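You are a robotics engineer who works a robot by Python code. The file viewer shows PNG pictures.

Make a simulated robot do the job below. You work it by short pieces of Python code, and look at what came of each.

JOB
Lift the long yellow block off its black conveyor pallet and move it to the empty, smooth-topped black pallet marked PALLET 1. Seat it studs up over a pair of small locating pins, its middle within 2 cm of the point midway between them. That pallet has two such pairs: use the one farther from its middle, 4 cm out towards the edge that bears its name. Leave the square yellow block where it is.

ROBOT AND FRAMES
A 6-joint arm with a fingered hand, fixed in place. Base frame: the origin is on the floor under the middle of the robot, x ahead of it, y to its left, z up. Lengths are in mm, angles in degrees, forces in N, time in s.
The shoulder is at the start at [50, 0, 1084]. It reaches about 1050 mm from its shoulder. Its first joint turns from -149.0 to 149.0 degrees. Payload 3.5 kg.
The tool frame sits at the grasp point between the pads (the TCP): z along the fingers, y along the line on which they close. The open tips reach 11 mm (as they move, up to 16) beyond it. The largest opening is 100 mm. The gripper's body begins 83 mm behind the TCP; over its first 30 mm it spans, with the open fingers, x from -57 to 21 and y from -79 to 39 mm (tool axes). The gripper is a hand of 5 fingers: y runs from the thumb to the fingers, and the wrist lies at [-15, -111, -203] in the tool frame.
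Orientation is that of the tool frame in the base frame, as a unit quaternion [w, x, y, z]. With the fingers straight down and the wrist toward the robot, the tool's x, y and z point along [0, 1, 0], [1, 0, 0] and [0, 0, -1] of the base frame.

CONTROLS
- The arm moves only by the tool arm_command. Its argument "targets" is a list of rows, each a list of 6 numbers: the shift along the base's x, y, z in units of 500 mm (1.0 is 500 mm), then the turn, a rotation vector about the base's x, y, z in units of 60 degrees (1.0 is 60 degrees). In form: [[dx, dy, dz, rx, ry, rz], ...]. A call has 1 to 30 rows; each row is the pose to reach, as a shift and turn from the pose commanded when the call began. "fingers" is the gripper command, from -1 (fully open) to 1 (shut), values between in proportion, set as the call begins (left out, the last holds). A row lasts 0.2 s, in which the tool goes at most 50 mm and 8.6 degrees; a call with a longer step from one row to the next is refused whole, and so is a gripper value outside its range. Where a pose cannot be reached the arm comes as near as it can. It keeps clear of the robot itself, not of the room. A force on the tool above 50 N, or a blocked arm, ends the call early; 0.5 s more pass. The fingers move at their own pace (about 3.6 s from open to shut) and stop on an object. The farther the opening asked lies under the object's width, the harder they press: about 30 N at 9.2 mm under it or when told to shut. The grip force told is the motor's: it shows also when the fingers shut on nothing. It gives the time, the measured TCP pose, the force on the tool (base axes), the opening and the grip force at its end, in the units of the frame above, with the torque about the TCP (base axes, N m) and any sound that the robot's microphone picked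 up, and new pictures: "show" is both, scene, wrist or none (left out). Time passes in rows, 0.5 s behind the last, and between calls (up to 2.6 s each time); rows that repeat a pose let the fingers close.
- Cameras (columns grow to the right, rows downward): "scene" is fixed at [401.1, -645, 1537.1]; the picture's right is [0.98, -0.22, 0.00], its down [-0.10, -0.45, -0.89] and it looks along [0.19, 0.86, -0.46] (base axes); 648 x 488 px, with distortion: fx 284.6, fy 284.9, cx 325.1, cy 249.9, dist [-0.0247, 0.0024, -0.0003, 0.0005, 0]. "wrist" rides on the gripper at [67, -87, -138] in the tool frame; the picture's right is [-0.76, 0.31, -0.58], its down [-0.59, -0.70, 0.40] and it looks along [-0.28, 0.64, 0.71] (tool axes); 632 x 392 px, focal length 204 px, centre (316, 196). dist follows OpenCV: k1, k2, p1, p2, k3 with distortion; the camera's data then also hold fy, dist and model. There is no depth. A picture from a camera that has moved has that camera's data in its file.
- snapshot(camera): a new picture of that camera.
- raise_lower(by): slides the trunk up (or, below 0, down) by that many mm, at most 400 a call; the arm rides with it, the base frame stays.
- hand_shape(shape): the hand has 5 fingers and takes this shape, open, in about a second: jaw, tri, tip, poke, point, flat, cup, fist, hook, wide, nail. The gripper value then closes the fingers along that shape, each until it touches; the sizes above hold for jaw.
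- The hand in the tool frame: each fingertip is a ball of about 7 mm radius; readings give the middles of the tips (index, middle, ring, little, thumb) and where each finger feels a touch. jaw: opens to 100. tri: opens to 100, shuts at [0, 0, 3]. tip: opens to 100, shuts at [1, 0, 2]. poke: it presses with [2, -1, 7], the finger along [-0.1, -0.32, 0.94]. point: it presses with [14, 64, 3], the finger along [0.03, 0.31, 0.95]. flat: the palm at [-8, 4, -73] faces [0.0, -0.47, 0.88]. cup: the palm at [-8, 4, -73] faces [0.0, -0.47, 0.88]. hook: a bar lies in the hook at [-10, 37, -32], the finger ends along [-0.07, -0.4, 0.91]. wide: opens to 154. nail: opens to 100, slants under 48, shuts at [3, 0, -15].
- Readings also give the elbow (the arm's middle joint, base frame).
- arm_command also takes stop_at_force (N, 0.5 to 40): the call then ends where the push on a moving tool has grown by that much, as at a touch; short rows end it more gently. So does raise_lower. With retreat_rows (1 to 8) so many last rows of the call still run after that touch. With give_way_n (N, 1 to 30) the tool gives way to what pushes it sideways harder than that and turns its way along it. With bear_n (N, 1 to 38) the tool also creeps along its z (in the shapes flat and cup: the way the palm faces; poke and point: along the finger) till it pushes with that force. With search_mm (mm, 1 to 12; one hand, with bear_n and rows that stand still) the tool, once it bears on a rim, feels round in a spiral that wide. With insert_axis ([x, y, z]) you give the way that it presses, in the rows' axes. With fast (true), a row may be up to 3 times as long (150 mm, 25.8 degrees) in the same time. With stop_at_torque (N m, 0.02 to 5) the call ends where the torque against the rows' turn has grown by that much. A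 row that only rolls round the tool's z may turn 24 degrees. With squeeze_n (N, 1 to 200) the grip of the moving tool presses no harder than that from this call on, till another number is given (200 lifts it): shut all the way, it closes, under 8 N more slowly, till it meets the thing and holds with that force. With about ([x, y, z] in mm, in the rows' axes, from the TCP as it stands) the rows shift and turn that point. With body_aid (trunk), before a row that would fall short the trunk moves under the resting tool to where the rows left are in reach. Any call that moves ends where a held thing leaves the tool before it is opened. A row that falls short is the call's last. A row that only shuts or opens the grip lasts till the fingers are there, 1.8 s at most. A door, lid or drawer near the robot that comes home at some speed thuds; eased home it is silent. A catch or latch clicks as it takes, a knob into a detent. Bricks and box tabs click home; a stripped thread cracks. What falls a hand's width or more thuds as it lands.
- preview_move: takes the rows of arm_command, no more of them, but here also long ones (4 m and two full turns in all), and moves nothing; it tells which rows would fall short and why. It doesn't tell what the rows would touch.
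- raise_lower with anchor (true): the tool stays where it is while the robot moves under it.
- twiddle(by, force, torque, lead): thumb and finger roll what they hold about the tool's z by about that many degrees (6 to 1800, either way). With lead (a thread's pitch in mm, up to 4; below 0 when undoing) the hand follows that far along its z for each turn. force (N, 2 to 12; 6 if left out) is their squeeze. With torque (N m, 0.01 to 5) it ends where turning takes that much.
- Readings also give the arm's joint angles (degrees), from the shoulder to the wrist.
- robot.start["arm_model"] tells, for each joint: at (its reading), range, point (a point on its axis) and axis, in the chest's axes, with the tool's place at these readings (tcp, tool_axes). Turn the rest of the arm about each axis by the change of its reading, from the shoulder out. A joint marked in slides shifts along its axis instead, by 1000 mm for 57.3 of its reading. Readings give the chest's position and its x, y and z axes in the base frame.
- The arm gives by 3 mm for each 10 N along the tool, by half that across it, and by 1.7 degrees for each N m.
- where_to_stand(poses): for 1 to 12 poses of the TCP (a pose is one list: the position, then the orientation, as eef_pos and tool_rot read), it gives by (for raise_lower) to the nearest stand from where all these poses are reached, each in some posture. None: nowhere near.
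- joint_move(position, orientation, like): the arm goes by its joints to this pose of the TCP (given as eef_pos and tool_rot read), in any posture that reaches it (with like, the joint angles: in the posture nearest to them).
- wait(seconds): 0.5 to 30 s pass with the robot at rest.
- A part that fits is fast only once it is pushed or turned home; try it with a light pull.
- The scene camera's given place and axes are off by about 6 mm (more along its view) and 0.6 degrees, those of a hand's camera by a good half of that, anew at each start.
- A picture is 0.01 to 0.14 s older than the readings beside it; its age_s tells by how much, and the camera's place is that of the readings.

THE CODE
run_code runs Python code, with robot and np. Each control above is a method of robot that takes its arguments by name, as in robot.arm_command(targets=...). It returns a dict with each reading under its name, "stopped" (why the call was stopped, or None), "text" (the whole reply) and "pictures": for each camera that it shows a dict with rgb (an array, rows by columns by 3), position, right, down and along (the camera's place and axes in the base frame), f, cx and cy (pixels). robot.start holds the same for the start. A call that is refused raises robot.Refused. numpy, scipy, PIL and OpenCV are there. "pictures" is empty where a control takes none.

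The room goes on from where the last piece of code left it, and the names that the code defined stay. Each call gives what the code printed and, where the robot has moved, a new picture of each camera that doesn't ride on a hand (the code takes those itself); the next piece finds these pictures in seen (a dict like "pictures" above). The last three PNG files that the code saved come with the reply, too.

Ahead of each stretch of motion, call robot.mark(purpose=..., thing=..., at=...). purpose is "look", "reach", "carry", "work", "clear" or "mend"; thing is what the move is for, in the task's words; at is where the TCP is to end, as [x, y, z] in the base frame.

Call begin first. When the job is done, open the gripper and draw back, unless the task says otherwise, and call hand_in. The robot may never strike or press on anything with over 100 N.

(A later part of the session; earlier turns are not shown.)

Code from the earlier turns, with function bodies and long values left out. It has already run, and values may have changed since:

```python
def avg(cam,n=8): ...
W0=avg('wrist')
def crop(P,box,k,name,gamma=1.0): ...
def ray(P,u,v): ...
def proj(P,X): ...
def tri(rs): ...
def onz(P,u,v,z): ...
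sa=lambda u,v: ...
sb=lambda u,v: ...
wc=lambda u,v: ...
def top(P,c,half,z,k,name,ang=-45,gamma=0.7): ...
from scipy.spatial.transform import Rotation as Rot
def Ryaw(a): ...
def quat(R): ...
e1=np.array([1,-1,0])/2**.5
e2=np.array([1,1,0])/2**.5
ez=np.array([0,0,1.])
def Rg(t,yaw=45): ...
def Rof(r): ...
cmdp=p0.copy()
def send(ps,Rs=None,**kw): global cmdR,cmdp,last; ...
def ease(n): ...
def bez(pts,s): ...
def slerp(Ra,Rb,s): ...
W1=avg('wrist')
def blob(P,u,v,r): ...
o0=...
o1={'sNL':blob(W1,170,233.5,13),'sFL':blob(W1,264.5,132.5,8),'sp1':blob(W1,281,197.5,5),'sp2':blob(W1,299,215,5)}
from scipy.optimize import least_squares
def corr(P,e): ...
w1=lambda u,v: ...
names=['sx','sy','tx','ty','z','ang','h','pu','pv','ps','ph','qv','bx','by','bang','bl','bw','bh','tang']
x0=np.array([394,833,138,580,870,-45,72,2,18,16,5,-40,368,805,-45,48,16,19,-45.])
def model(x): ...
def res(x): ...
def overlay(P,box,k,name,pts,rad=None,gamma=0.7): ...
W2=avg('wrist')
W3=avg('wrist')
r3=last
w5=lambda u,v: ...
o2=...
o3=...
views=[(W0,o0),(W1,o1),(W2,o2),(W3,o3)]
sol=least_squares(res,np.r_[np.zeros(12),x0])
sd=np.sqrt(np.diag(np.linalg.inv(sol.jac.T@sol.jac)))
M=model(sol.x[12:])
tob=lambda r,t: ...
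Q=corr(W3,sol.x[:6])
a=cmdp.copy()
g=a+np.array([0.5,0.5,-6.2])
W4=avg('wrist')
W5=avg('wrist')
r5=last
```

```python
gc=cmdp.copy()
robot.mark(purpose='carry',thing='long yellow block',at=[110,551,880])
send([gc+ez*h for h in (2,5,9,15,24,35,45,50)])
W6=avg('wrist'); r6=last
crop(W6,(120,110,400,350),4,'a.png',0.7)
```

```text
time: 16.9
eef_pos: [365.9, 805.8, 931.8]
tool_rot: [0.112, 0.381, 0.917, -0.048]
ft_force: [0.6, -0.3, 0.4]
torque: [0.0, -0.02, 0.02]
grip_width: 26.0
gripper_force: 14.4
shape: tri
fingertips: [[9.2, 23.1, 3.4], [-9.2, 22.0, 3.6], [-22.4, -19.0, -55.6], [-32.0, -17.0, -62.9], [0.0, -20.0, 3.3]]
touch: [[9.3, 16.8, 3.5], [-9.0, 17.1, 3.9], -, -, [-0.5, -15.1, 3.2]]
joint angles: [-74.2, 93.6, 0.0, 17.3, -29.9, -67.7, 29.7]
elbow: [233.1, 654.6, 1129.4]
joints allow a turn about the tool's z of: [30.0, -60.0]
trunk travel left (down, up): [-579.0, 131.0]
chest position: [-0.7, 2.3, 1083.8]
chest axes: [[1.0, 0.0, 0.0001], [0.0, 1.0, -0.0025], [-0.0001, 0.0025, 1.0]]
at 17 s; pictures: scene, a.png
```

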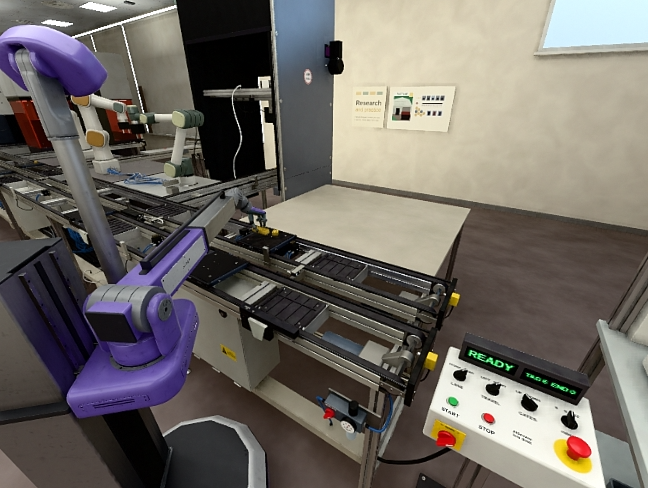

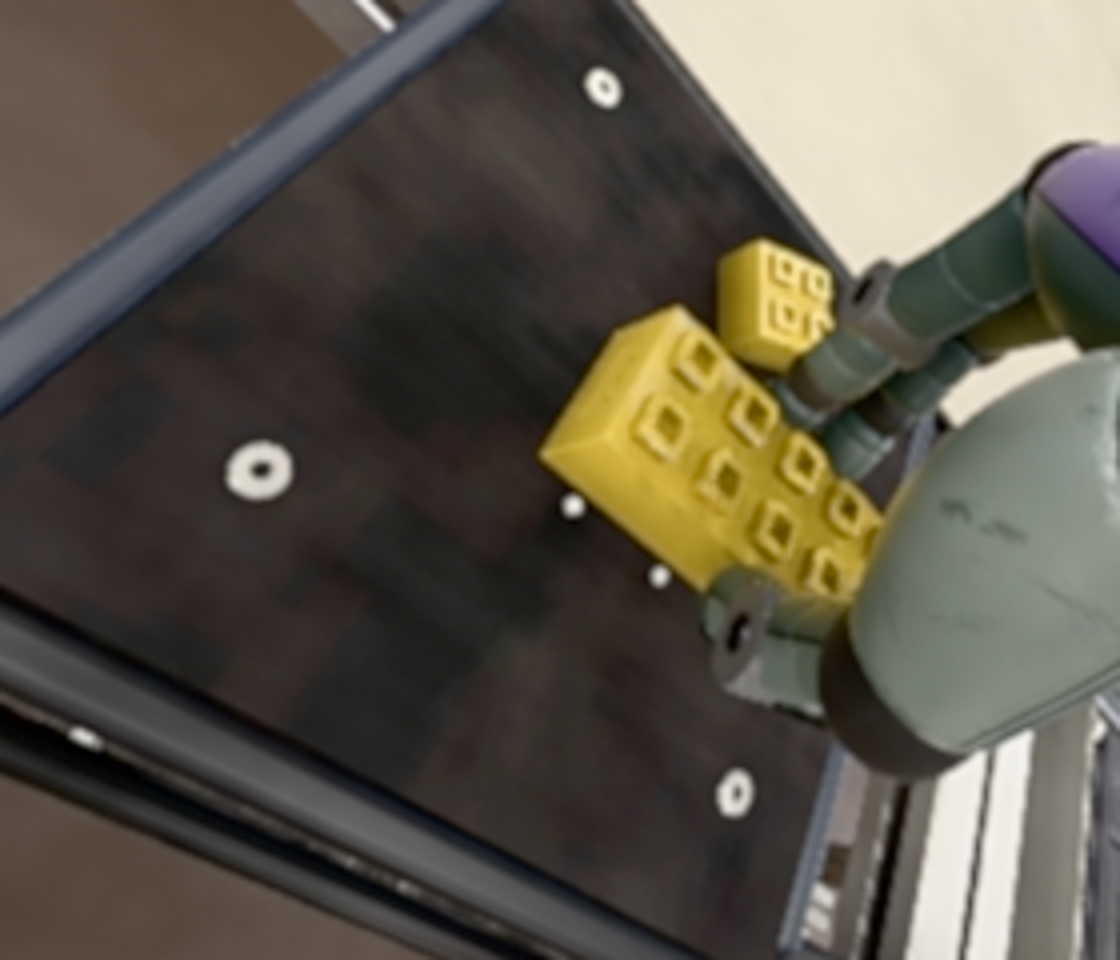

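```python
a=cmdp.copy(); g=a+np.array([-257,-255,0])
send([bez([a,(a+g)/2+ez*30,g],s) for s in ease(14)])
W7=avg('wrist'); S7=avg('scene'); r7=last
crop(W7,(120,110,400,350),4,'a.png',0.7)
crop(W7,(0,0,632,392),2,'b.png',0.6)
crop(S7,(150,220,270,310),10,'c.png',0.5)
```

```text
time: 20.2
eef_pos: [107.2, 551.5, 931.0]
tool_rot: [0.112, 0.381, 0.917, -0.047]
ft_force: [-0.2, -0.2, -0.9]
torque: [-0.02, -0.03, -0.01]
grip_width: 26.0
gripper_force: 13.6
shape: tri
fingertips: [[9.2, 23.1, 3.4], [-9.2, 22.0, 3.6], [-22.4, -19.0, -55.6], [-32.0, -17.0, -62.9], [0.0, -20.0, 3.3]]
touch: [[9.4, 17.4, 3.6], [-8.9, 17.1, 4.1], -, -, [-0.3, -14.4, 2.8]]
joint angles: [-95.2, 95.6, 0.0, 1.2, -36.3, -80.9, 46.8]
elbow: [14.6, 395.1, 1124.0]
joints allow a turn about the tool's z of: [60.0, -20.0]
trunk travel left (down, up): [-579.0, 131.0]
chest position: [-1.3, 1.8, 1083.5]
chest axes: [[1.0, 0.0, 0.0006], [0.0, 1.0, -0.0019], [-0.0006, 0.0019, 1.0]]
at 20 s; pictures: scene, a.png, b.png, c.png
```

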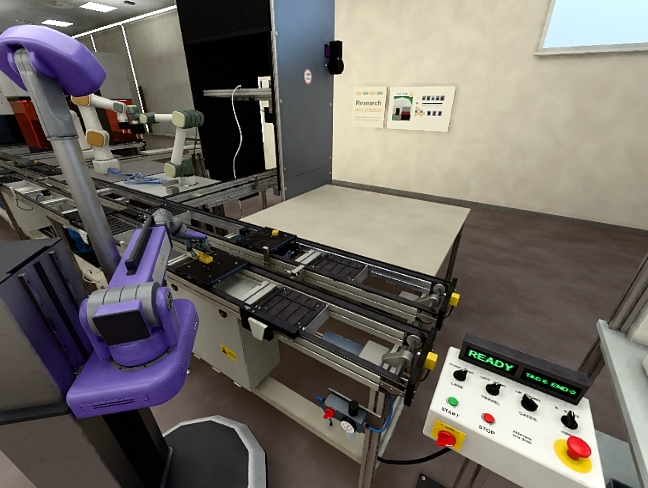

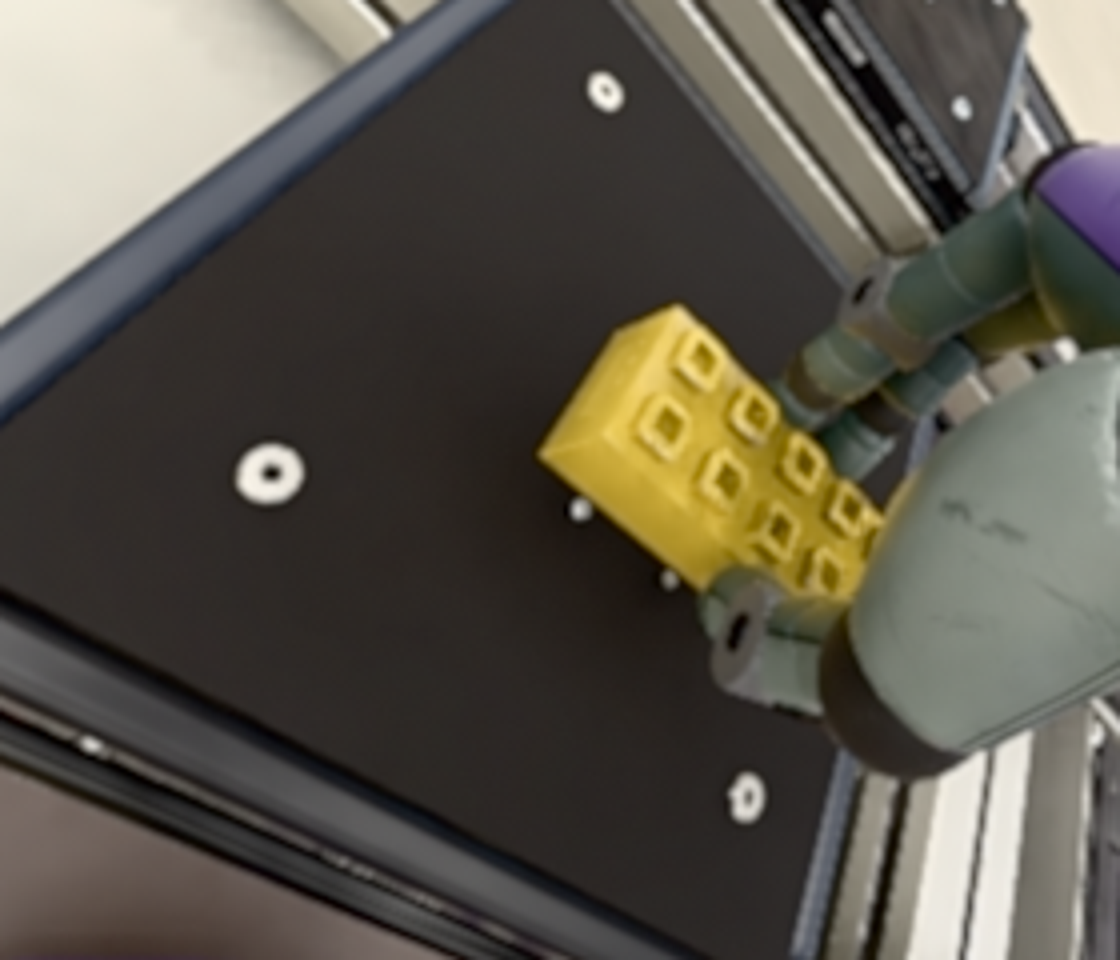

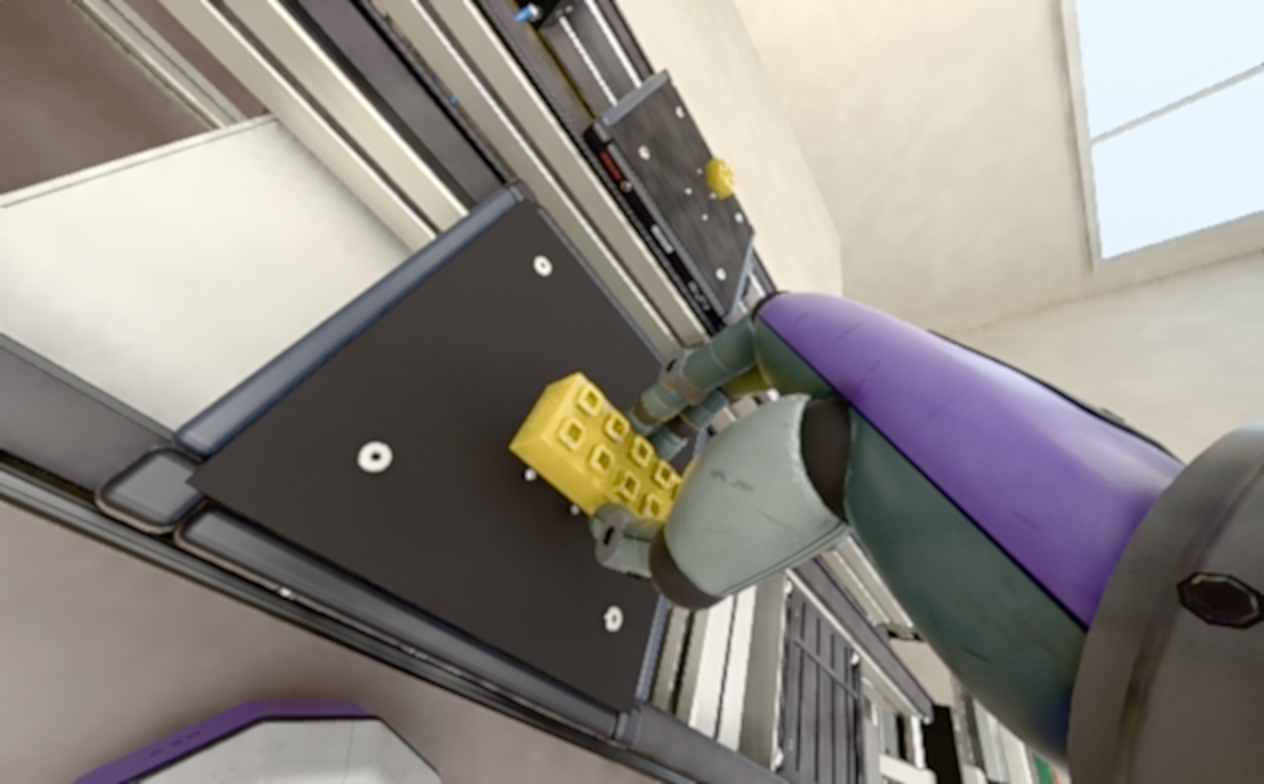

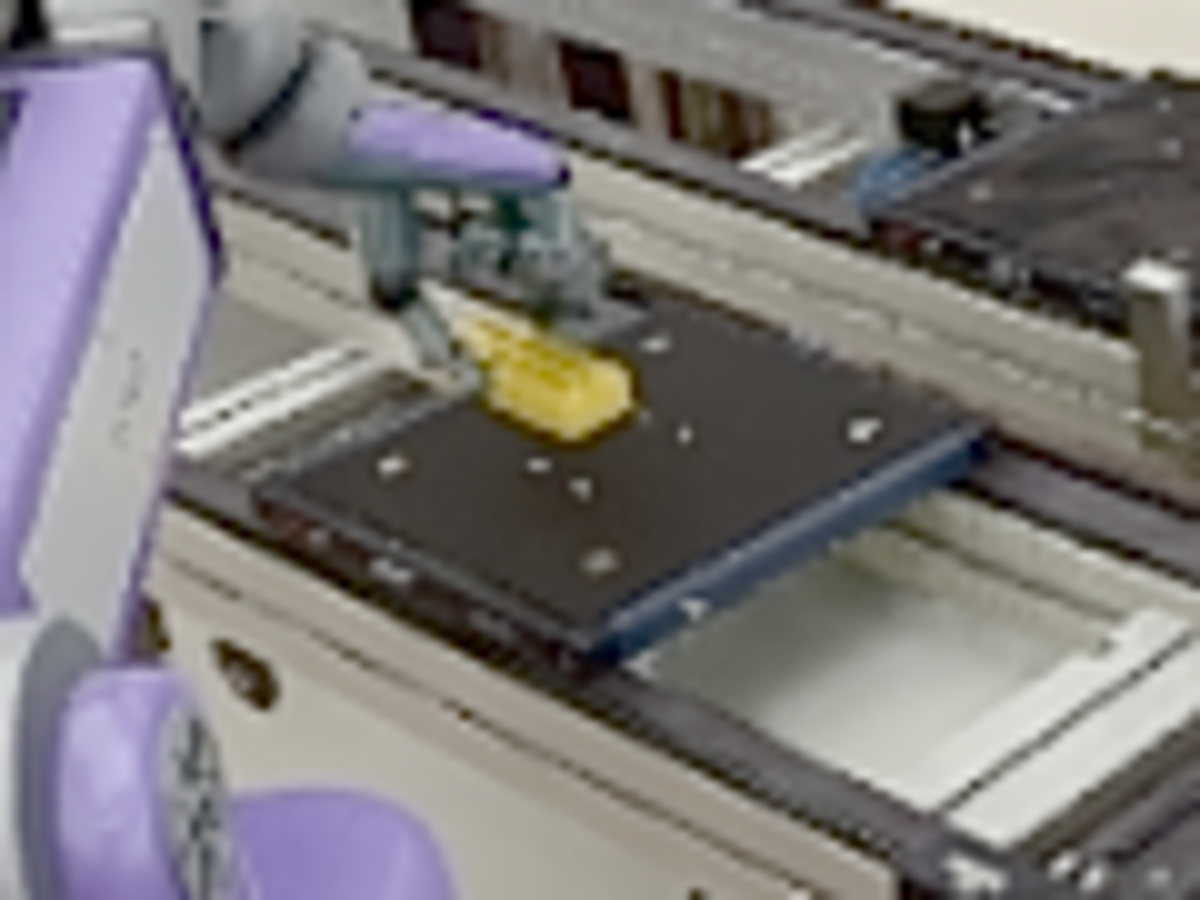

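```python
w4=lambda u,v:(120+u/4,110+v/4)
o5={'sNL':blob(W5,*w5(257,525),14),'sFL':blob(W5,*w5(693,8),8),'sp1':blob(W5,*w5(794,359),4.5),'sNR':blob(W5,*w5(907,1017),9)}
o6={'sNL':blob(W6,*w4(260,470),12),'sFL':blob(W6,*w4(603,88),8),'sp3':blob(W6,*w4(573,506),4),'sp4':blob(W6,*w4(660,576),3.7),'sNR':blob(W6,*w4(735,793),9)}
o7={'tNL':blob(W7,*w4(270,474),12),'tFL':blob(W7,*w4(605,92),8),'tp3':blob(W7,*w4(581,510),3.7),'tp4':blob(W7,*w4(670,580),3.2),'tNR':blob(W7,*w4(747,797),9)}
# pallet-frame model (origin: pallet middle, on its top)
def pm(h=72.9,pu=1.9,pv=18.5,ps=16,ph=5,qv=-39.5,qu=1.9):
    return dict(NL=(-h,-h,.5),NR=(h,-h,.5),FL=(-h,h,.5),FR=(h,h,.5),p1=(pu-ps,pv,ph),p2=(pu+ps,pv,ph),p3=(qu-ps,qv,ph),p4=(qu+ps,qv,ph))
E=np.c_[e1,e2,ez]
def inpal(P,c):
    Q=dict(P); Q['position']=E.T@(np.array(P['position'])-c)
    for k in ('right','down','along'): Q[k]=E.T@np.array(P[k])
    return Q
cs=np.array([395,833,871.]); ct=np.array([139,578,871.])
V=[(inpal(W0,cs),{k:v for k,v in o0.items() if k[0]=='s'}),(inpal(W1,cs),o1),(inpal(W3,cs),o3),(inpal(W5,cs),o5),(inpal(W6,cs),o6),(inpal(W7,ct),o7)]
def cams(x): return [corr(P,np.r_[x[8+6*i:11+6*i],x[:3]+x[11+6*i:14+6*i]]) for i,(P,o) in enumerate(V)]
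def res2(x):
    m=pm(pu=x[3],pv=x[4],ph=x[5],qv=x[6],qu=x[7]); r=[x[:3]/.3]
    for i,(Q,(P,o)) in enumerate(zip(cams(x),V)):
        r.append(x[11+6*i:14+6*i]/.1)
        r+=[(proj(Q,np.array(m[k[1:]]))[0]-o[k])/.25 for k in o if k[0]!='b']
    return np.concatenate(r)
s2=least_squares(res2,np.r_[0,0,0,1.9,18.5,5,-39.5,1.9,np.zeros(6*len(V))]); print(s2.cost,s2.x[:8])
C=cams(s2.x)
for Q in C: print(Q['position'])
m=pm(pu=s2.x[3],pv=s2.x[4],ph=s2.x[5],qv=s2.x[6],qu=s2.x[7])
print({k:proj(C[-1],np.array(m[k[1:]]))[0]-o7[k] for k in o7})
crop(W7,(245,175,345,275),12,'a.png',1); crop(W5,(245,175,345,275),12,'b.png',1)
```

```text
23.548604885864126 [  0.36  -0.18   0.18   2.01  18.54   5.09 -40.33   2.03]
[   9.47 -295.88  348.29]
[ -93.27 -116.25  178.9 ]
[ -98.58 -125.35  136.35]
[ -97.64 -124.82  128.82]
[ -98.2  -125.35  178.44]
[ -99.34 -125.95  176.35]
{'tNL': array([-0.09,  0.23]), 'tFL': array([ 0.68, -0.28]), 'tp3': array([ 0.49, -0.23]), 'tp4': array([-0.56,  0.34]), 'tNR': array([-0.44, -0.18])}
at 20 s; pictures: a.png, b.png
```

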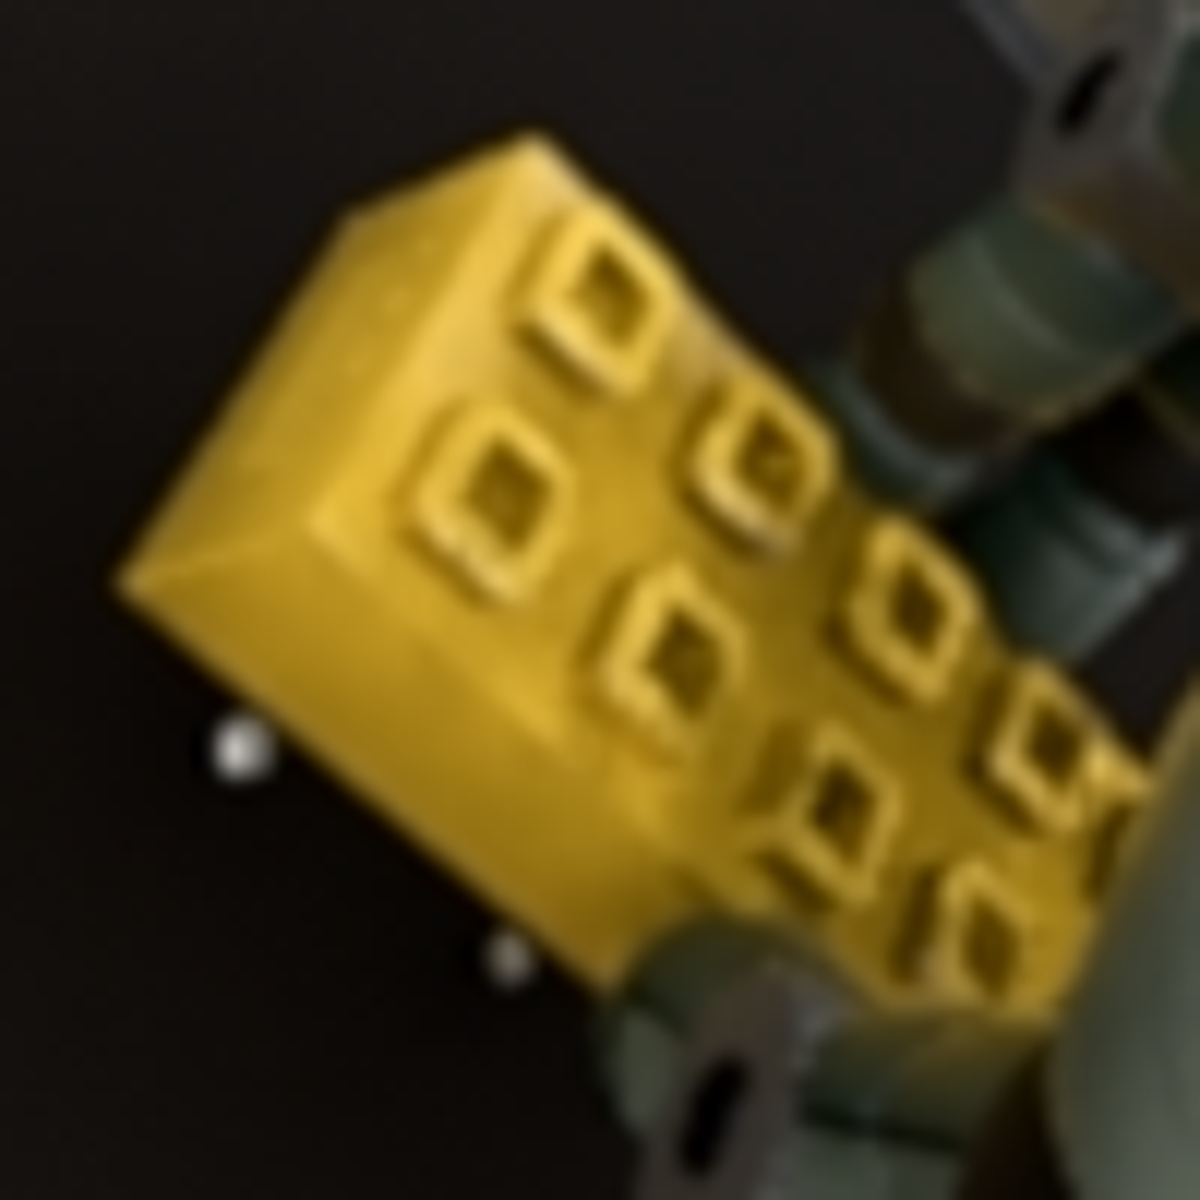

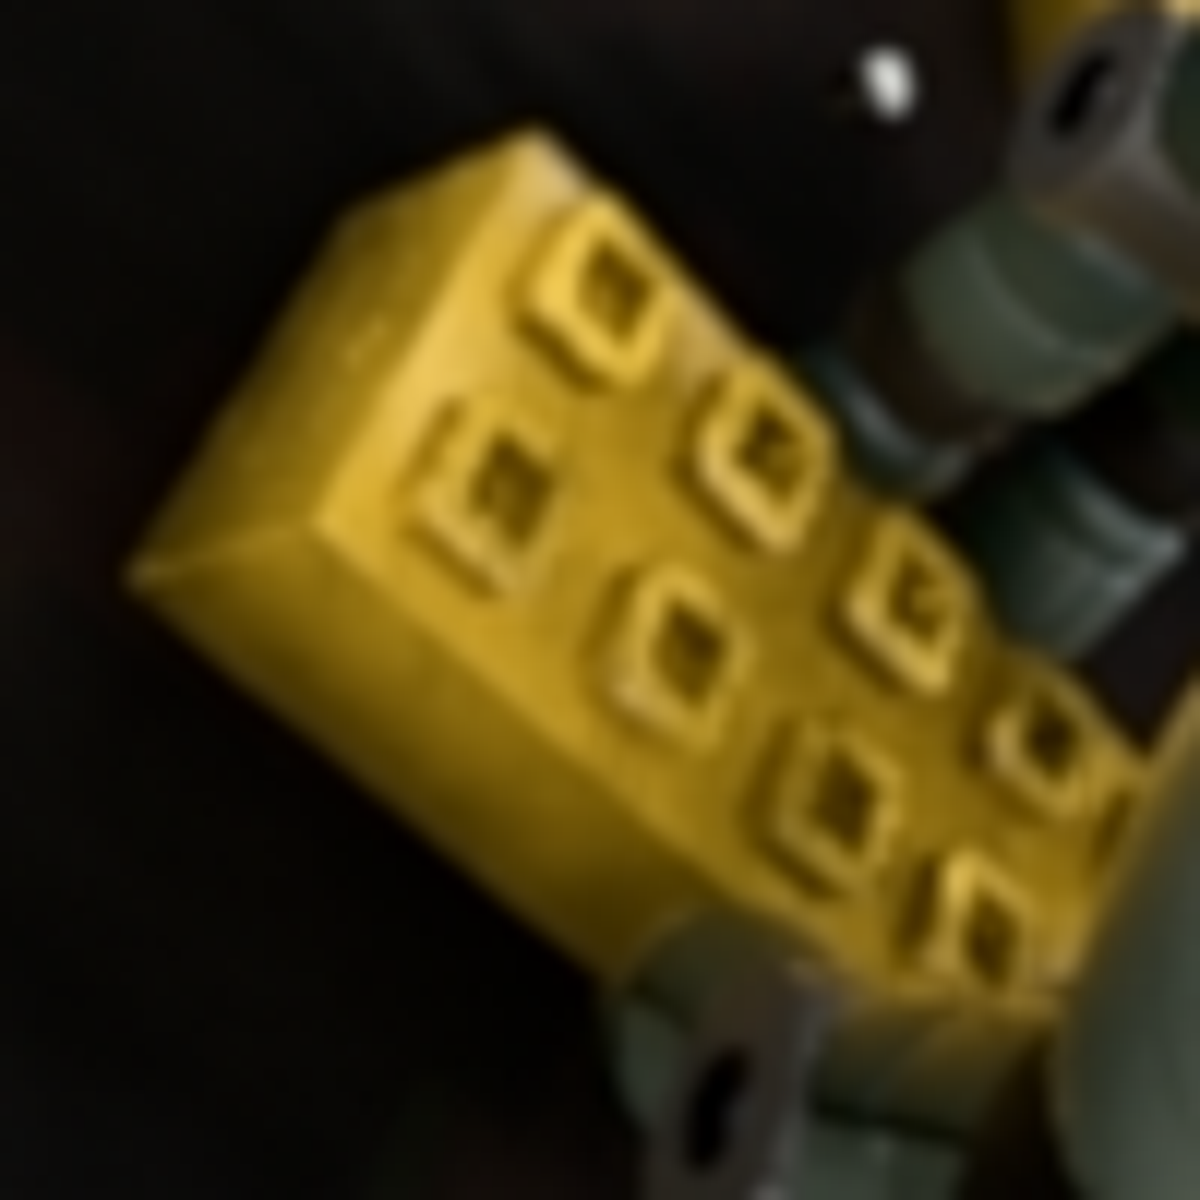

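```python
def pnp(P,o,c):
    Pp=inpal(P,c)
    f=lambda x:np.concatenate([x[3:]/.4]+[(proj(corr(Pp,np.r_[x[:3],x[3:]+s2.x[:3]]),np.array(m[k[1:]]))[0]-o[k])/.25 for k in o if k[0]!='b'])
    s=least_squares(f,np.zeros(6)); Q=corr(Pp,np.r_[s.x[:3],s.x[3:]+s2.x[:3]])
    print('cam',Q['position'],'rot err (pallet axes)',np.c_[Q['right'],Q['down'],Q['along']]@s.x[3:],round(s.cost,1)); return Q
w12=lambda u,v:(245+u/12,175+v/12)
def bfit(Q,corners,studs,edge):
    L,Wd,H=48.2,16.1,18.8
    cp=dict(BNL=(-L,-Wd,0),TNL=(-L,-Wd,H),TFL=(-L,Wd,H),BFL=(-L,Wd,0),TFR=(L,Wd,H))
    def f(x):
        R=Rot.from_rotvec(x[3:6],degrees=True); T=lambda p:proj(Q,R.apply(p)+x[:3])[0]
        r=[T(cp[k])-v for k,v in corners.items()]+[T((-40.2+16.08*i,8.04*j,H+4.4))-v for (i,j),v in studs.items()]
        a,b=T((-L,-Wd,0)),T((L,-Wd,0)); d=(b-a)/np.linalg.norm(b-a); e=np.array(edge)-a
        return np.concatenate(r+[[d[0]*e[1]-d[1]*e[0]],x[3:5]/2])
    s=least_squares(f,[2,-40,10,0,0,0]); print('block',s.x,round(s.cost,2)); return s.x
Q1=pnp(W1,o1,cs)
bfit(Q1,{k[1:]:v for k,v in o1.items() if k[0]=='b'},{(0,1):w1(455,272),(1,1):w1(573,375),(2,1):w1(684,466),(3,1):w1(786,552),(4,1):w1(879,631),(5,1):w1(966,708),(0,-1):w1(362,410),(1,-1):w1(489,510),(2,-1):w1(608,602),(3,-1):w1(719,688),(4,-1):w1(823,769)},w1(750,903))
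Q5=pnp(W5,o5,cs)
bfit(Q5,dict(BNL=w12(120,580),TNL=w12(315,520),TFL=w12(537,120),BFL=w12(345,212)),{(0,1):w12(613,287),(1,1):w12(773,452),(2,1):w12(917,600),(3,1):w12(1050,735),(0,-1):w12(510,487),(1,-1):w12(683,652),(2,-1):w12(843,800),(3,-1):w12(988,938)},w12(590,980))
Q6=pnp(W6,o6,cs)
Q7=pnp(W7,o7,ct)
B7=(dict(BNL=w12(110,588),TNL=w12(308,523),TFL=w12(535,125),BFL=w12(345,213)),{(0,1):w12(610,293),(1,1):w12(770,458),(2,1):w12(917,607),(3,1):w12(1052,742),(0,-1):w12(507,494),(1,-1):w12(680,658),(2,-1):w12(840,807),(3,-1):w12(987,947)},w12(590,990))
bfit(Q7,*B7)
```

```text
cam [ -93.86 -116.35  178.39] rot err (pallet axes) [ 0.   -0.29  0.15] 1.6
block [  2.67 -39.12  -1.99   0.81  -0.19   0.02] 0.74
cam [ -97.4  -124.69  129.28] rot err (pallet axes) [-0.12  0.13  0.03] 0.3
block [  2.04 -41.95  -1.11  -0.75   0.67   0.13] 1.18
cam [ -98.67 -125.02  178.36] rot err (pallet axes) [-0.16 -0.21  0.05] 0.3
cam [ -98.45 -127.14  176.03] rot err (pallet axes) [ 0.56  0.43 -0.12] 7.3
block [  0.2  -43.46  47.     0.05   0.76  -0.1 ] 1.03
at 20 s; pictures: none, as the robot has not moved
```

```python
robot.mark(purpose='carry',thing='long yellow block',at=[111,552,881])
a=cmdp.copy(); d=2.0*e1+3.0*e2; g=a+d-38*ez
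send([bez([a,a+d-15*ez,g],s) for s in ease(6)])
W8=avg('wrist'); r8=last
def track(P,c,keys):
    Pp=corr(inpal(P,c),np.r_[s2.x[38:41],s2.x[:3]]); o={}
    for k,rad in keys.items():
        u,v=proj(Pp,np.array(m[k[1:]]))[0]; o[k]=blob(P,*blob(P,u,v,rad),rad)
    return o
o8=track(W8,ct,{'tNL':14,'tFL':8,'tNR':9}); print(o8)
Q8=pnp(W8,o8,ct); bfit(Q8,*B7)
crop(W8,(160,100,400,340),5,'a.png',0.7)
```

```text
time: 21.7
eef_pos: [111.3, 551.9, 892.1]
tool_rot: [0.112, 0.381, 0.917, -0.048]
ft_force: [0.1, -0.1, 0.3]
torque: [-0.03, -0.01, 0.01]
grip_width: 26.4
gripper_force: 14.4
shape: tri
fingertips: [[9.2, 23.1, 3.4], [-9.2, 22.0, 3.6], [-22.4, -19.0, -55.6], [-32.0, -17.0, -62.9], [0.0, -20.0, 3.3]]
touch: [[9.1, 16.8, 3.9], [-9.3, 17.3, 3.8], -, -, [-0.3, -15.0, 3.2]]
joint angles: [-94.7, 91.2, 0.0, 1.1, -36.7, -77.1, 49.0]
elbow: [17.7, 396.6, 1093.8]
joints allow a turn about the tool's z of: [60.0, -10.0]
trunk travel left (down, up): [-579.0, 131.0]
chest position: [-1.3, 1.8, 1083.5]
chest axes: [[1.0, 0.0, 0.0006], [0.0, 1.0, -0.002], [-0.0006, 0.002, 1.0]]
{'tNL': (201.60178617895284, 220.65932393659182), 'tFL': (289.6194080598799, 117.0001963199471), 'tNR': (333.0460907675133, 315.66499196755626)}
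cam [ -96.32 -124.2   137.23] rot err (pallet axes) [ 0.91  0.44 -0.03] 3.8
block [  2.55 -40.16   8.62   0.17   0.67  -0.07] 1.01
at 22 s; pictures: scene, a.png
```

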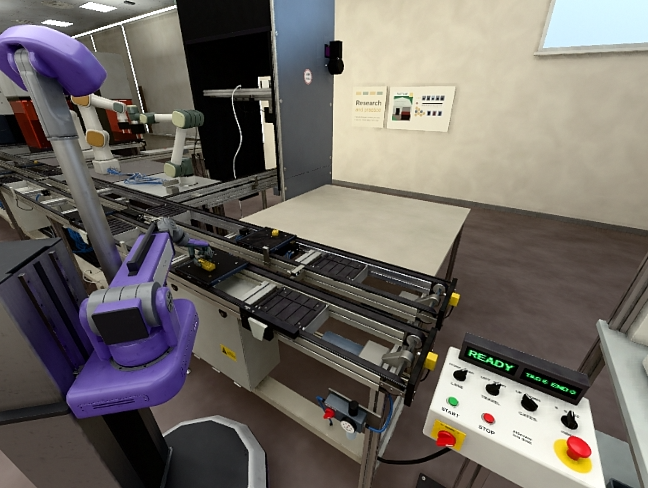

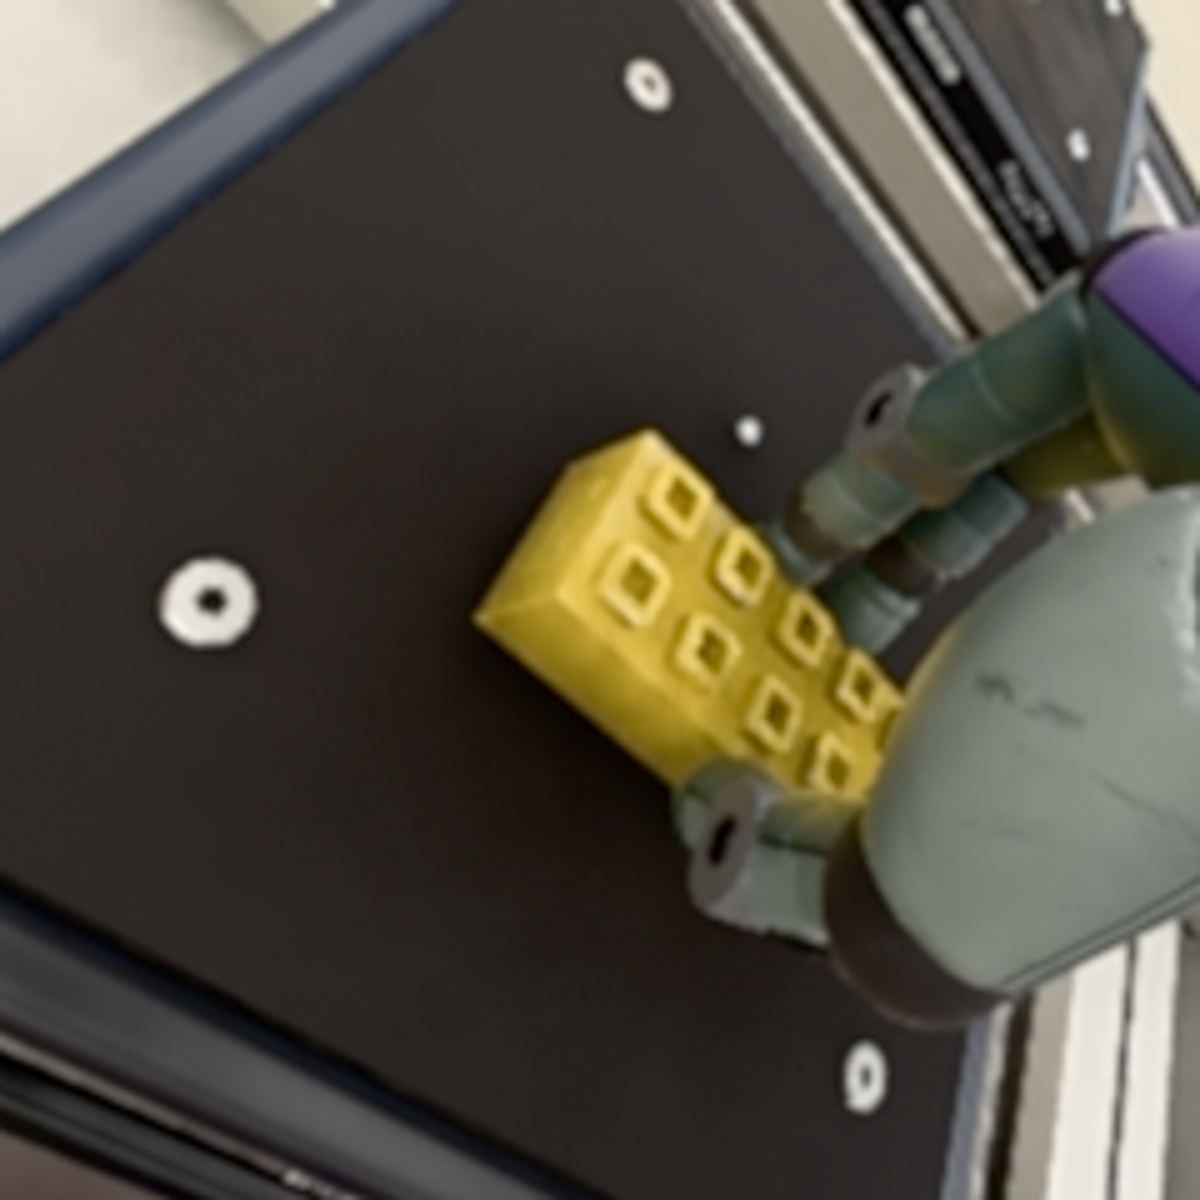

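```python
a=cmdp.copy()
send([a-0.3*e1-ez*h for h in (2,4,6,7.5,9,10,11,12,13,14)],stop_at_force=4)
W9=avg('wrist'); r9=last
o9=track(W9,ct,{'tNL':14,'tFL':8,'tNR':9,'tp1':5})
Q9=pnp(W9,o9,ct); bfit(Q9,*B7)
crop(W9,(160,100,400,340),5,'a.png',0.7); crop(W9,(245,175,345,275),12,'b.png',1)
```

```text
time: 23.8
eef_pos: [110.7, 552.8, 883.5]
tool_rot: [0.112, 0.381, 0.917, -0.048]
ft_force: [0.3, 0.3, 1.5]
torque: [0.01, -0.02, -0.01]
grip_width: 26.5
gripper_force: 14.7
shape: tri
fingertips: [[9.2, 23.1, 3.4], [-9.2, 22.0, 3.6], [-22.4, -19.0, -55.6], [-32.0, -17.0, -62.9], [-0.6, -19.4, 3.3]]
touch: [[9.2, 17.3, 4.4], [-8.8, 17.7, 4.4], -, -, [-0.3, -14.7, 3.2]]
joint angles: [-94.7, 90.2, 0.0, 1.1, -36.8, -76.3, 49.7]
elbow: [20.6, 397.3, 1084.0]
joints allow a turn about the tool's z of: [70.0, -10.0]
trunk travel left (down, up): [-579.0, 131.0]
chest position: [-1.3, 1.8, 1083.5]
chest axes: [[1.0, 0.0, 0.0006], [0.0, 1.0, -0.0019], [-0.0006, 0.0019, 1.0]]
stopped in row 8: the force on the tool changed by as much as was asked; the commanded pose now lies on the row's line, as far along as the tool got
cam [ -96.91 -124.37  127.87] rot err (pallet axes) [ 0.87  0.37 -0.1 ] 3.4
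block [  2.07 -40.27  -0.63   0.18   0.63  -0.06] 1.01
at 24 s; pictures: scene, a.png, b.png
```

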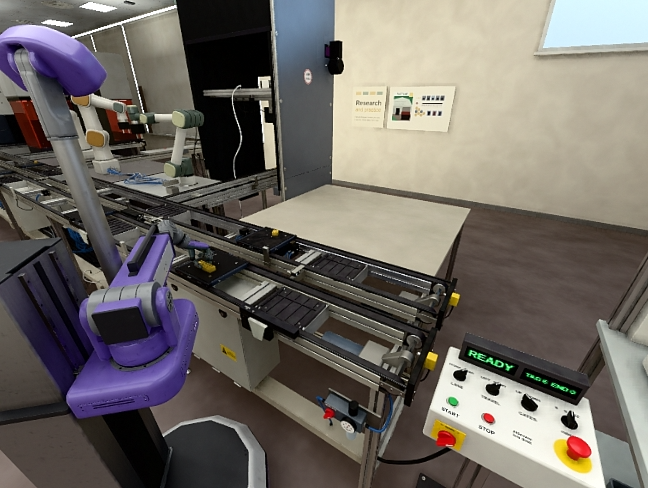

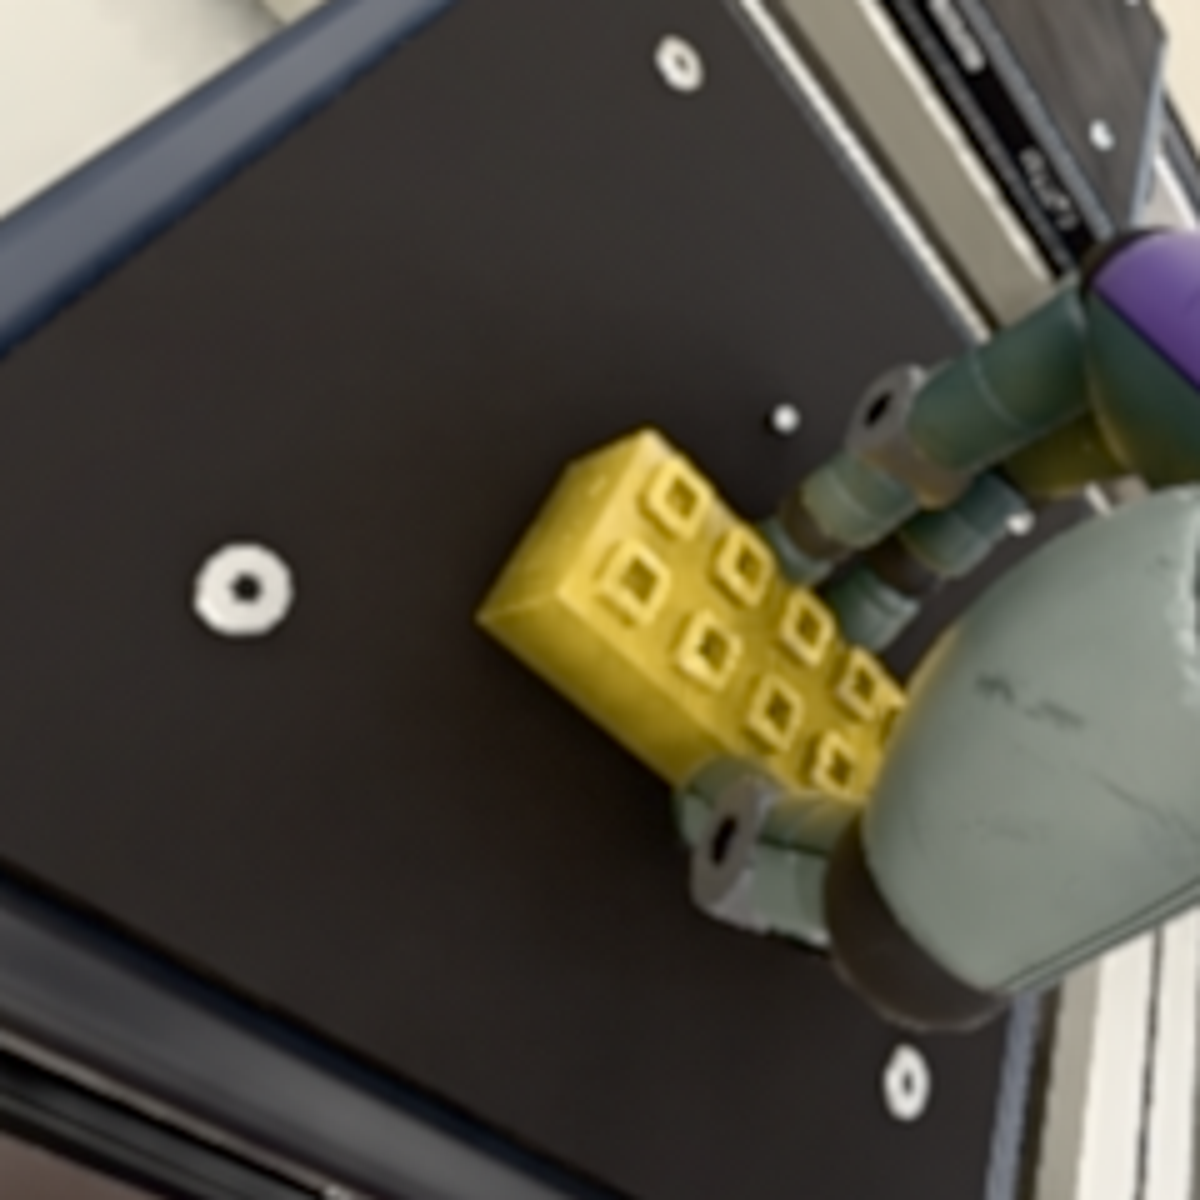

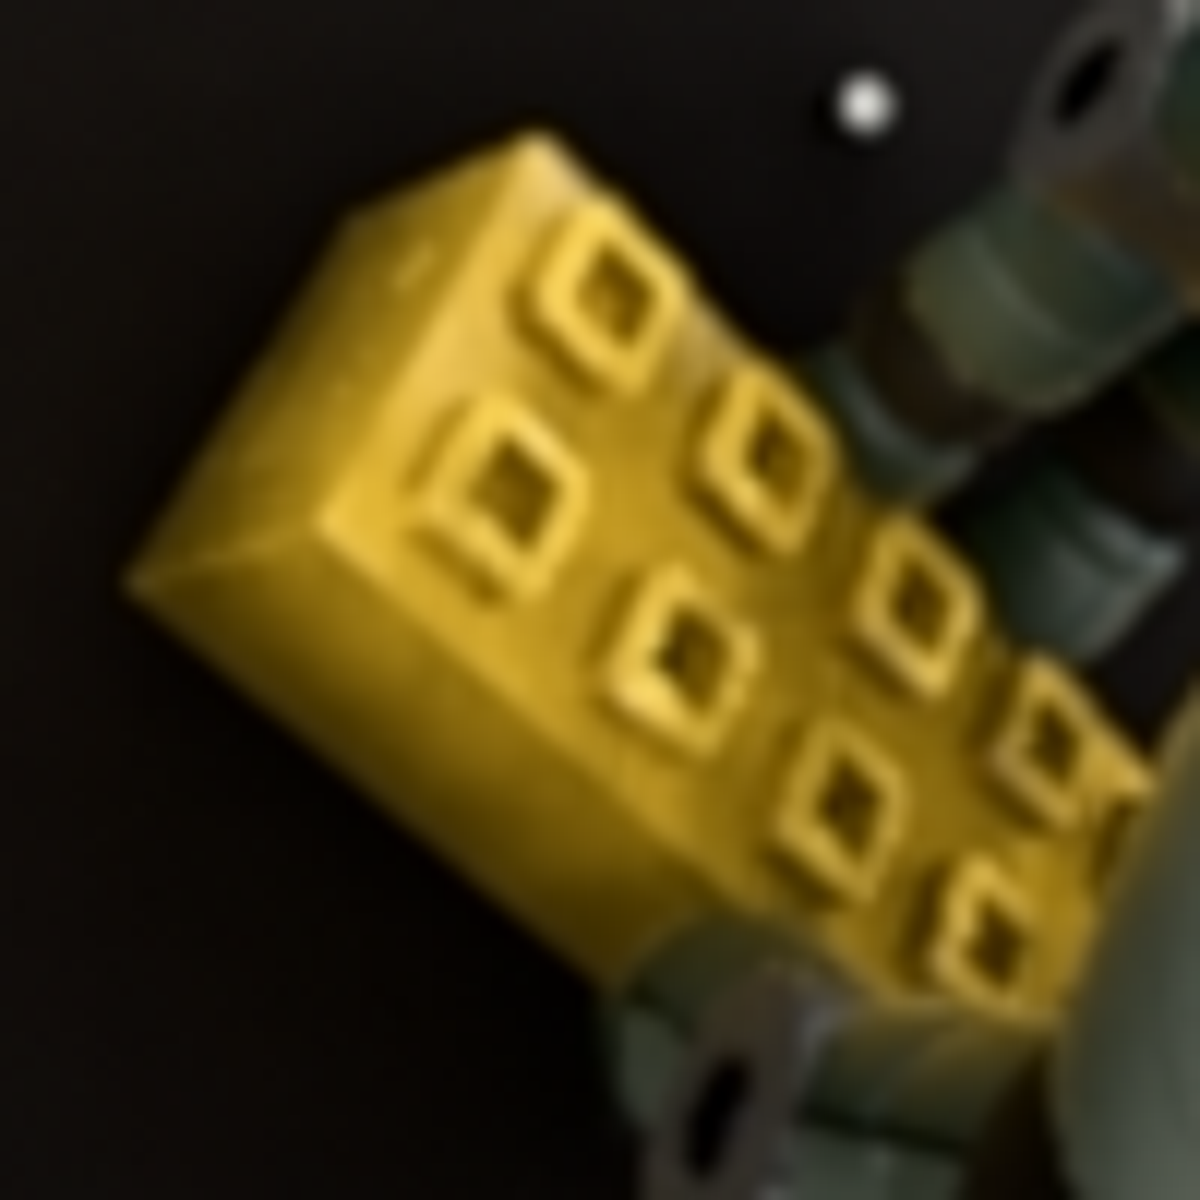

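```python
robot.mark(purpose='clear',thing='long yellow block',at=[111,553,1000])
a=cmdp.copy()
send([a],fingers=-0.05)
send([a+ez*117*s for s in ease(8)])
W10=avg('wrist'); S10=avg('scene')
o10=track(W10,ct,{'tNL':10,'tFL':7,'tp1':4,'tp2':4}); print(o10)
Q10=pnp(W10,o10,ct)
pts=[np.array([2+u*48.2,-40.3+v*16.1,w]) for u in(-1,1) for v in(-1,1) for w in(-1,17.8)]
overlay(Q10,(130,130,310,330),6,'a.png',pts,None,0.7)
crop(S10,(160,210,310,310),8,'b.png',0.6)
```

```text
time: 25.5
eef_pos: [110.7, 552.7, 883.3]
tool_rot: [0.112, 0.381, 0.917, -0.048]
ft_force: [-0.6, -0.1, -0.9]
mean force: [0.06, 0.17, 0.47]
torque: [-0.02, 0.04, 0.01]
grip_width: 54.8
gripper_force: 0.1
shape: tri
fingertips: [[8.8, 32.4, 4.3], [-8.1, 33.2, 2.2], [-23.9, -17.4, -43.2], [-32.8, -16.7, -49.7], [-0.1, -33.9, 3.2]]
joint angles: [-94.7, 90.2, 0.0, 1.1, -36.8, -76.3, 49.7]
elbow: [20.6, 397.3, 1084.0]
joints allow a turn about the tool's z of: [70.0, -10.0]
trunk travel left (down, up): [-579.0, 131.0]
chest position: [-1.3, 1.8, 1083.5]
chest axes: [[1.0, 0.0, 0.0006], [0.0, 1.0, -0.0019], [-0.0006, 0.0019, 1.0]]
time: 27.7
eef_pos: [110.1, 553.4, 1001.0]
tool_rot: [0.112, 0.381, 0.917, -0.048]
ft_force: [0.2, 0.2, -0.3]
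torque: [0.02, -0.02, -0.04]
grip_width: 54.8
gripper_force: 0.1
shape: tri
fingertips: [[8.8, 32.4, 4.3], [-8.1, 33.2, 2.2], [-22.6, -16.1, -40.8], [-32.7, -16.1, -48.7], [-0.1, -33.9, 3.2]]
joint angles: [-94.7, 103.4, 0.0, 1.9, -35.7, -86.9, 41.8]
elbow: [17.2, 399.9, 1178.9]
joints allow a turn about the tool's z of: [50.0, -90.0]
trunk travel left (down, up): [-579.0, 131.0]
chest position: [-1.3, 1.8, 1083.5]
chest axes: [[1.0, 0.0, 0.0006], [0.0, 1.0, -0.0019], [-0.0006, 0.0019, 1.0]]
{'tNL': (158.49666979697093, 240.21247338700297), 'tFL': (240.15774176900396, 154.33270909853653), 'tp1': (253.43650239277113, 208.1497562643046), 'tp2': (269.8880149359518, 222.5709457707401)}
cam [ -96.65 -123.55  247.65] rot err (pallet axes) [ 0.19  0.14 -0.05] 0.7
at 28 s; pictures: scene, a.png, b.png
```

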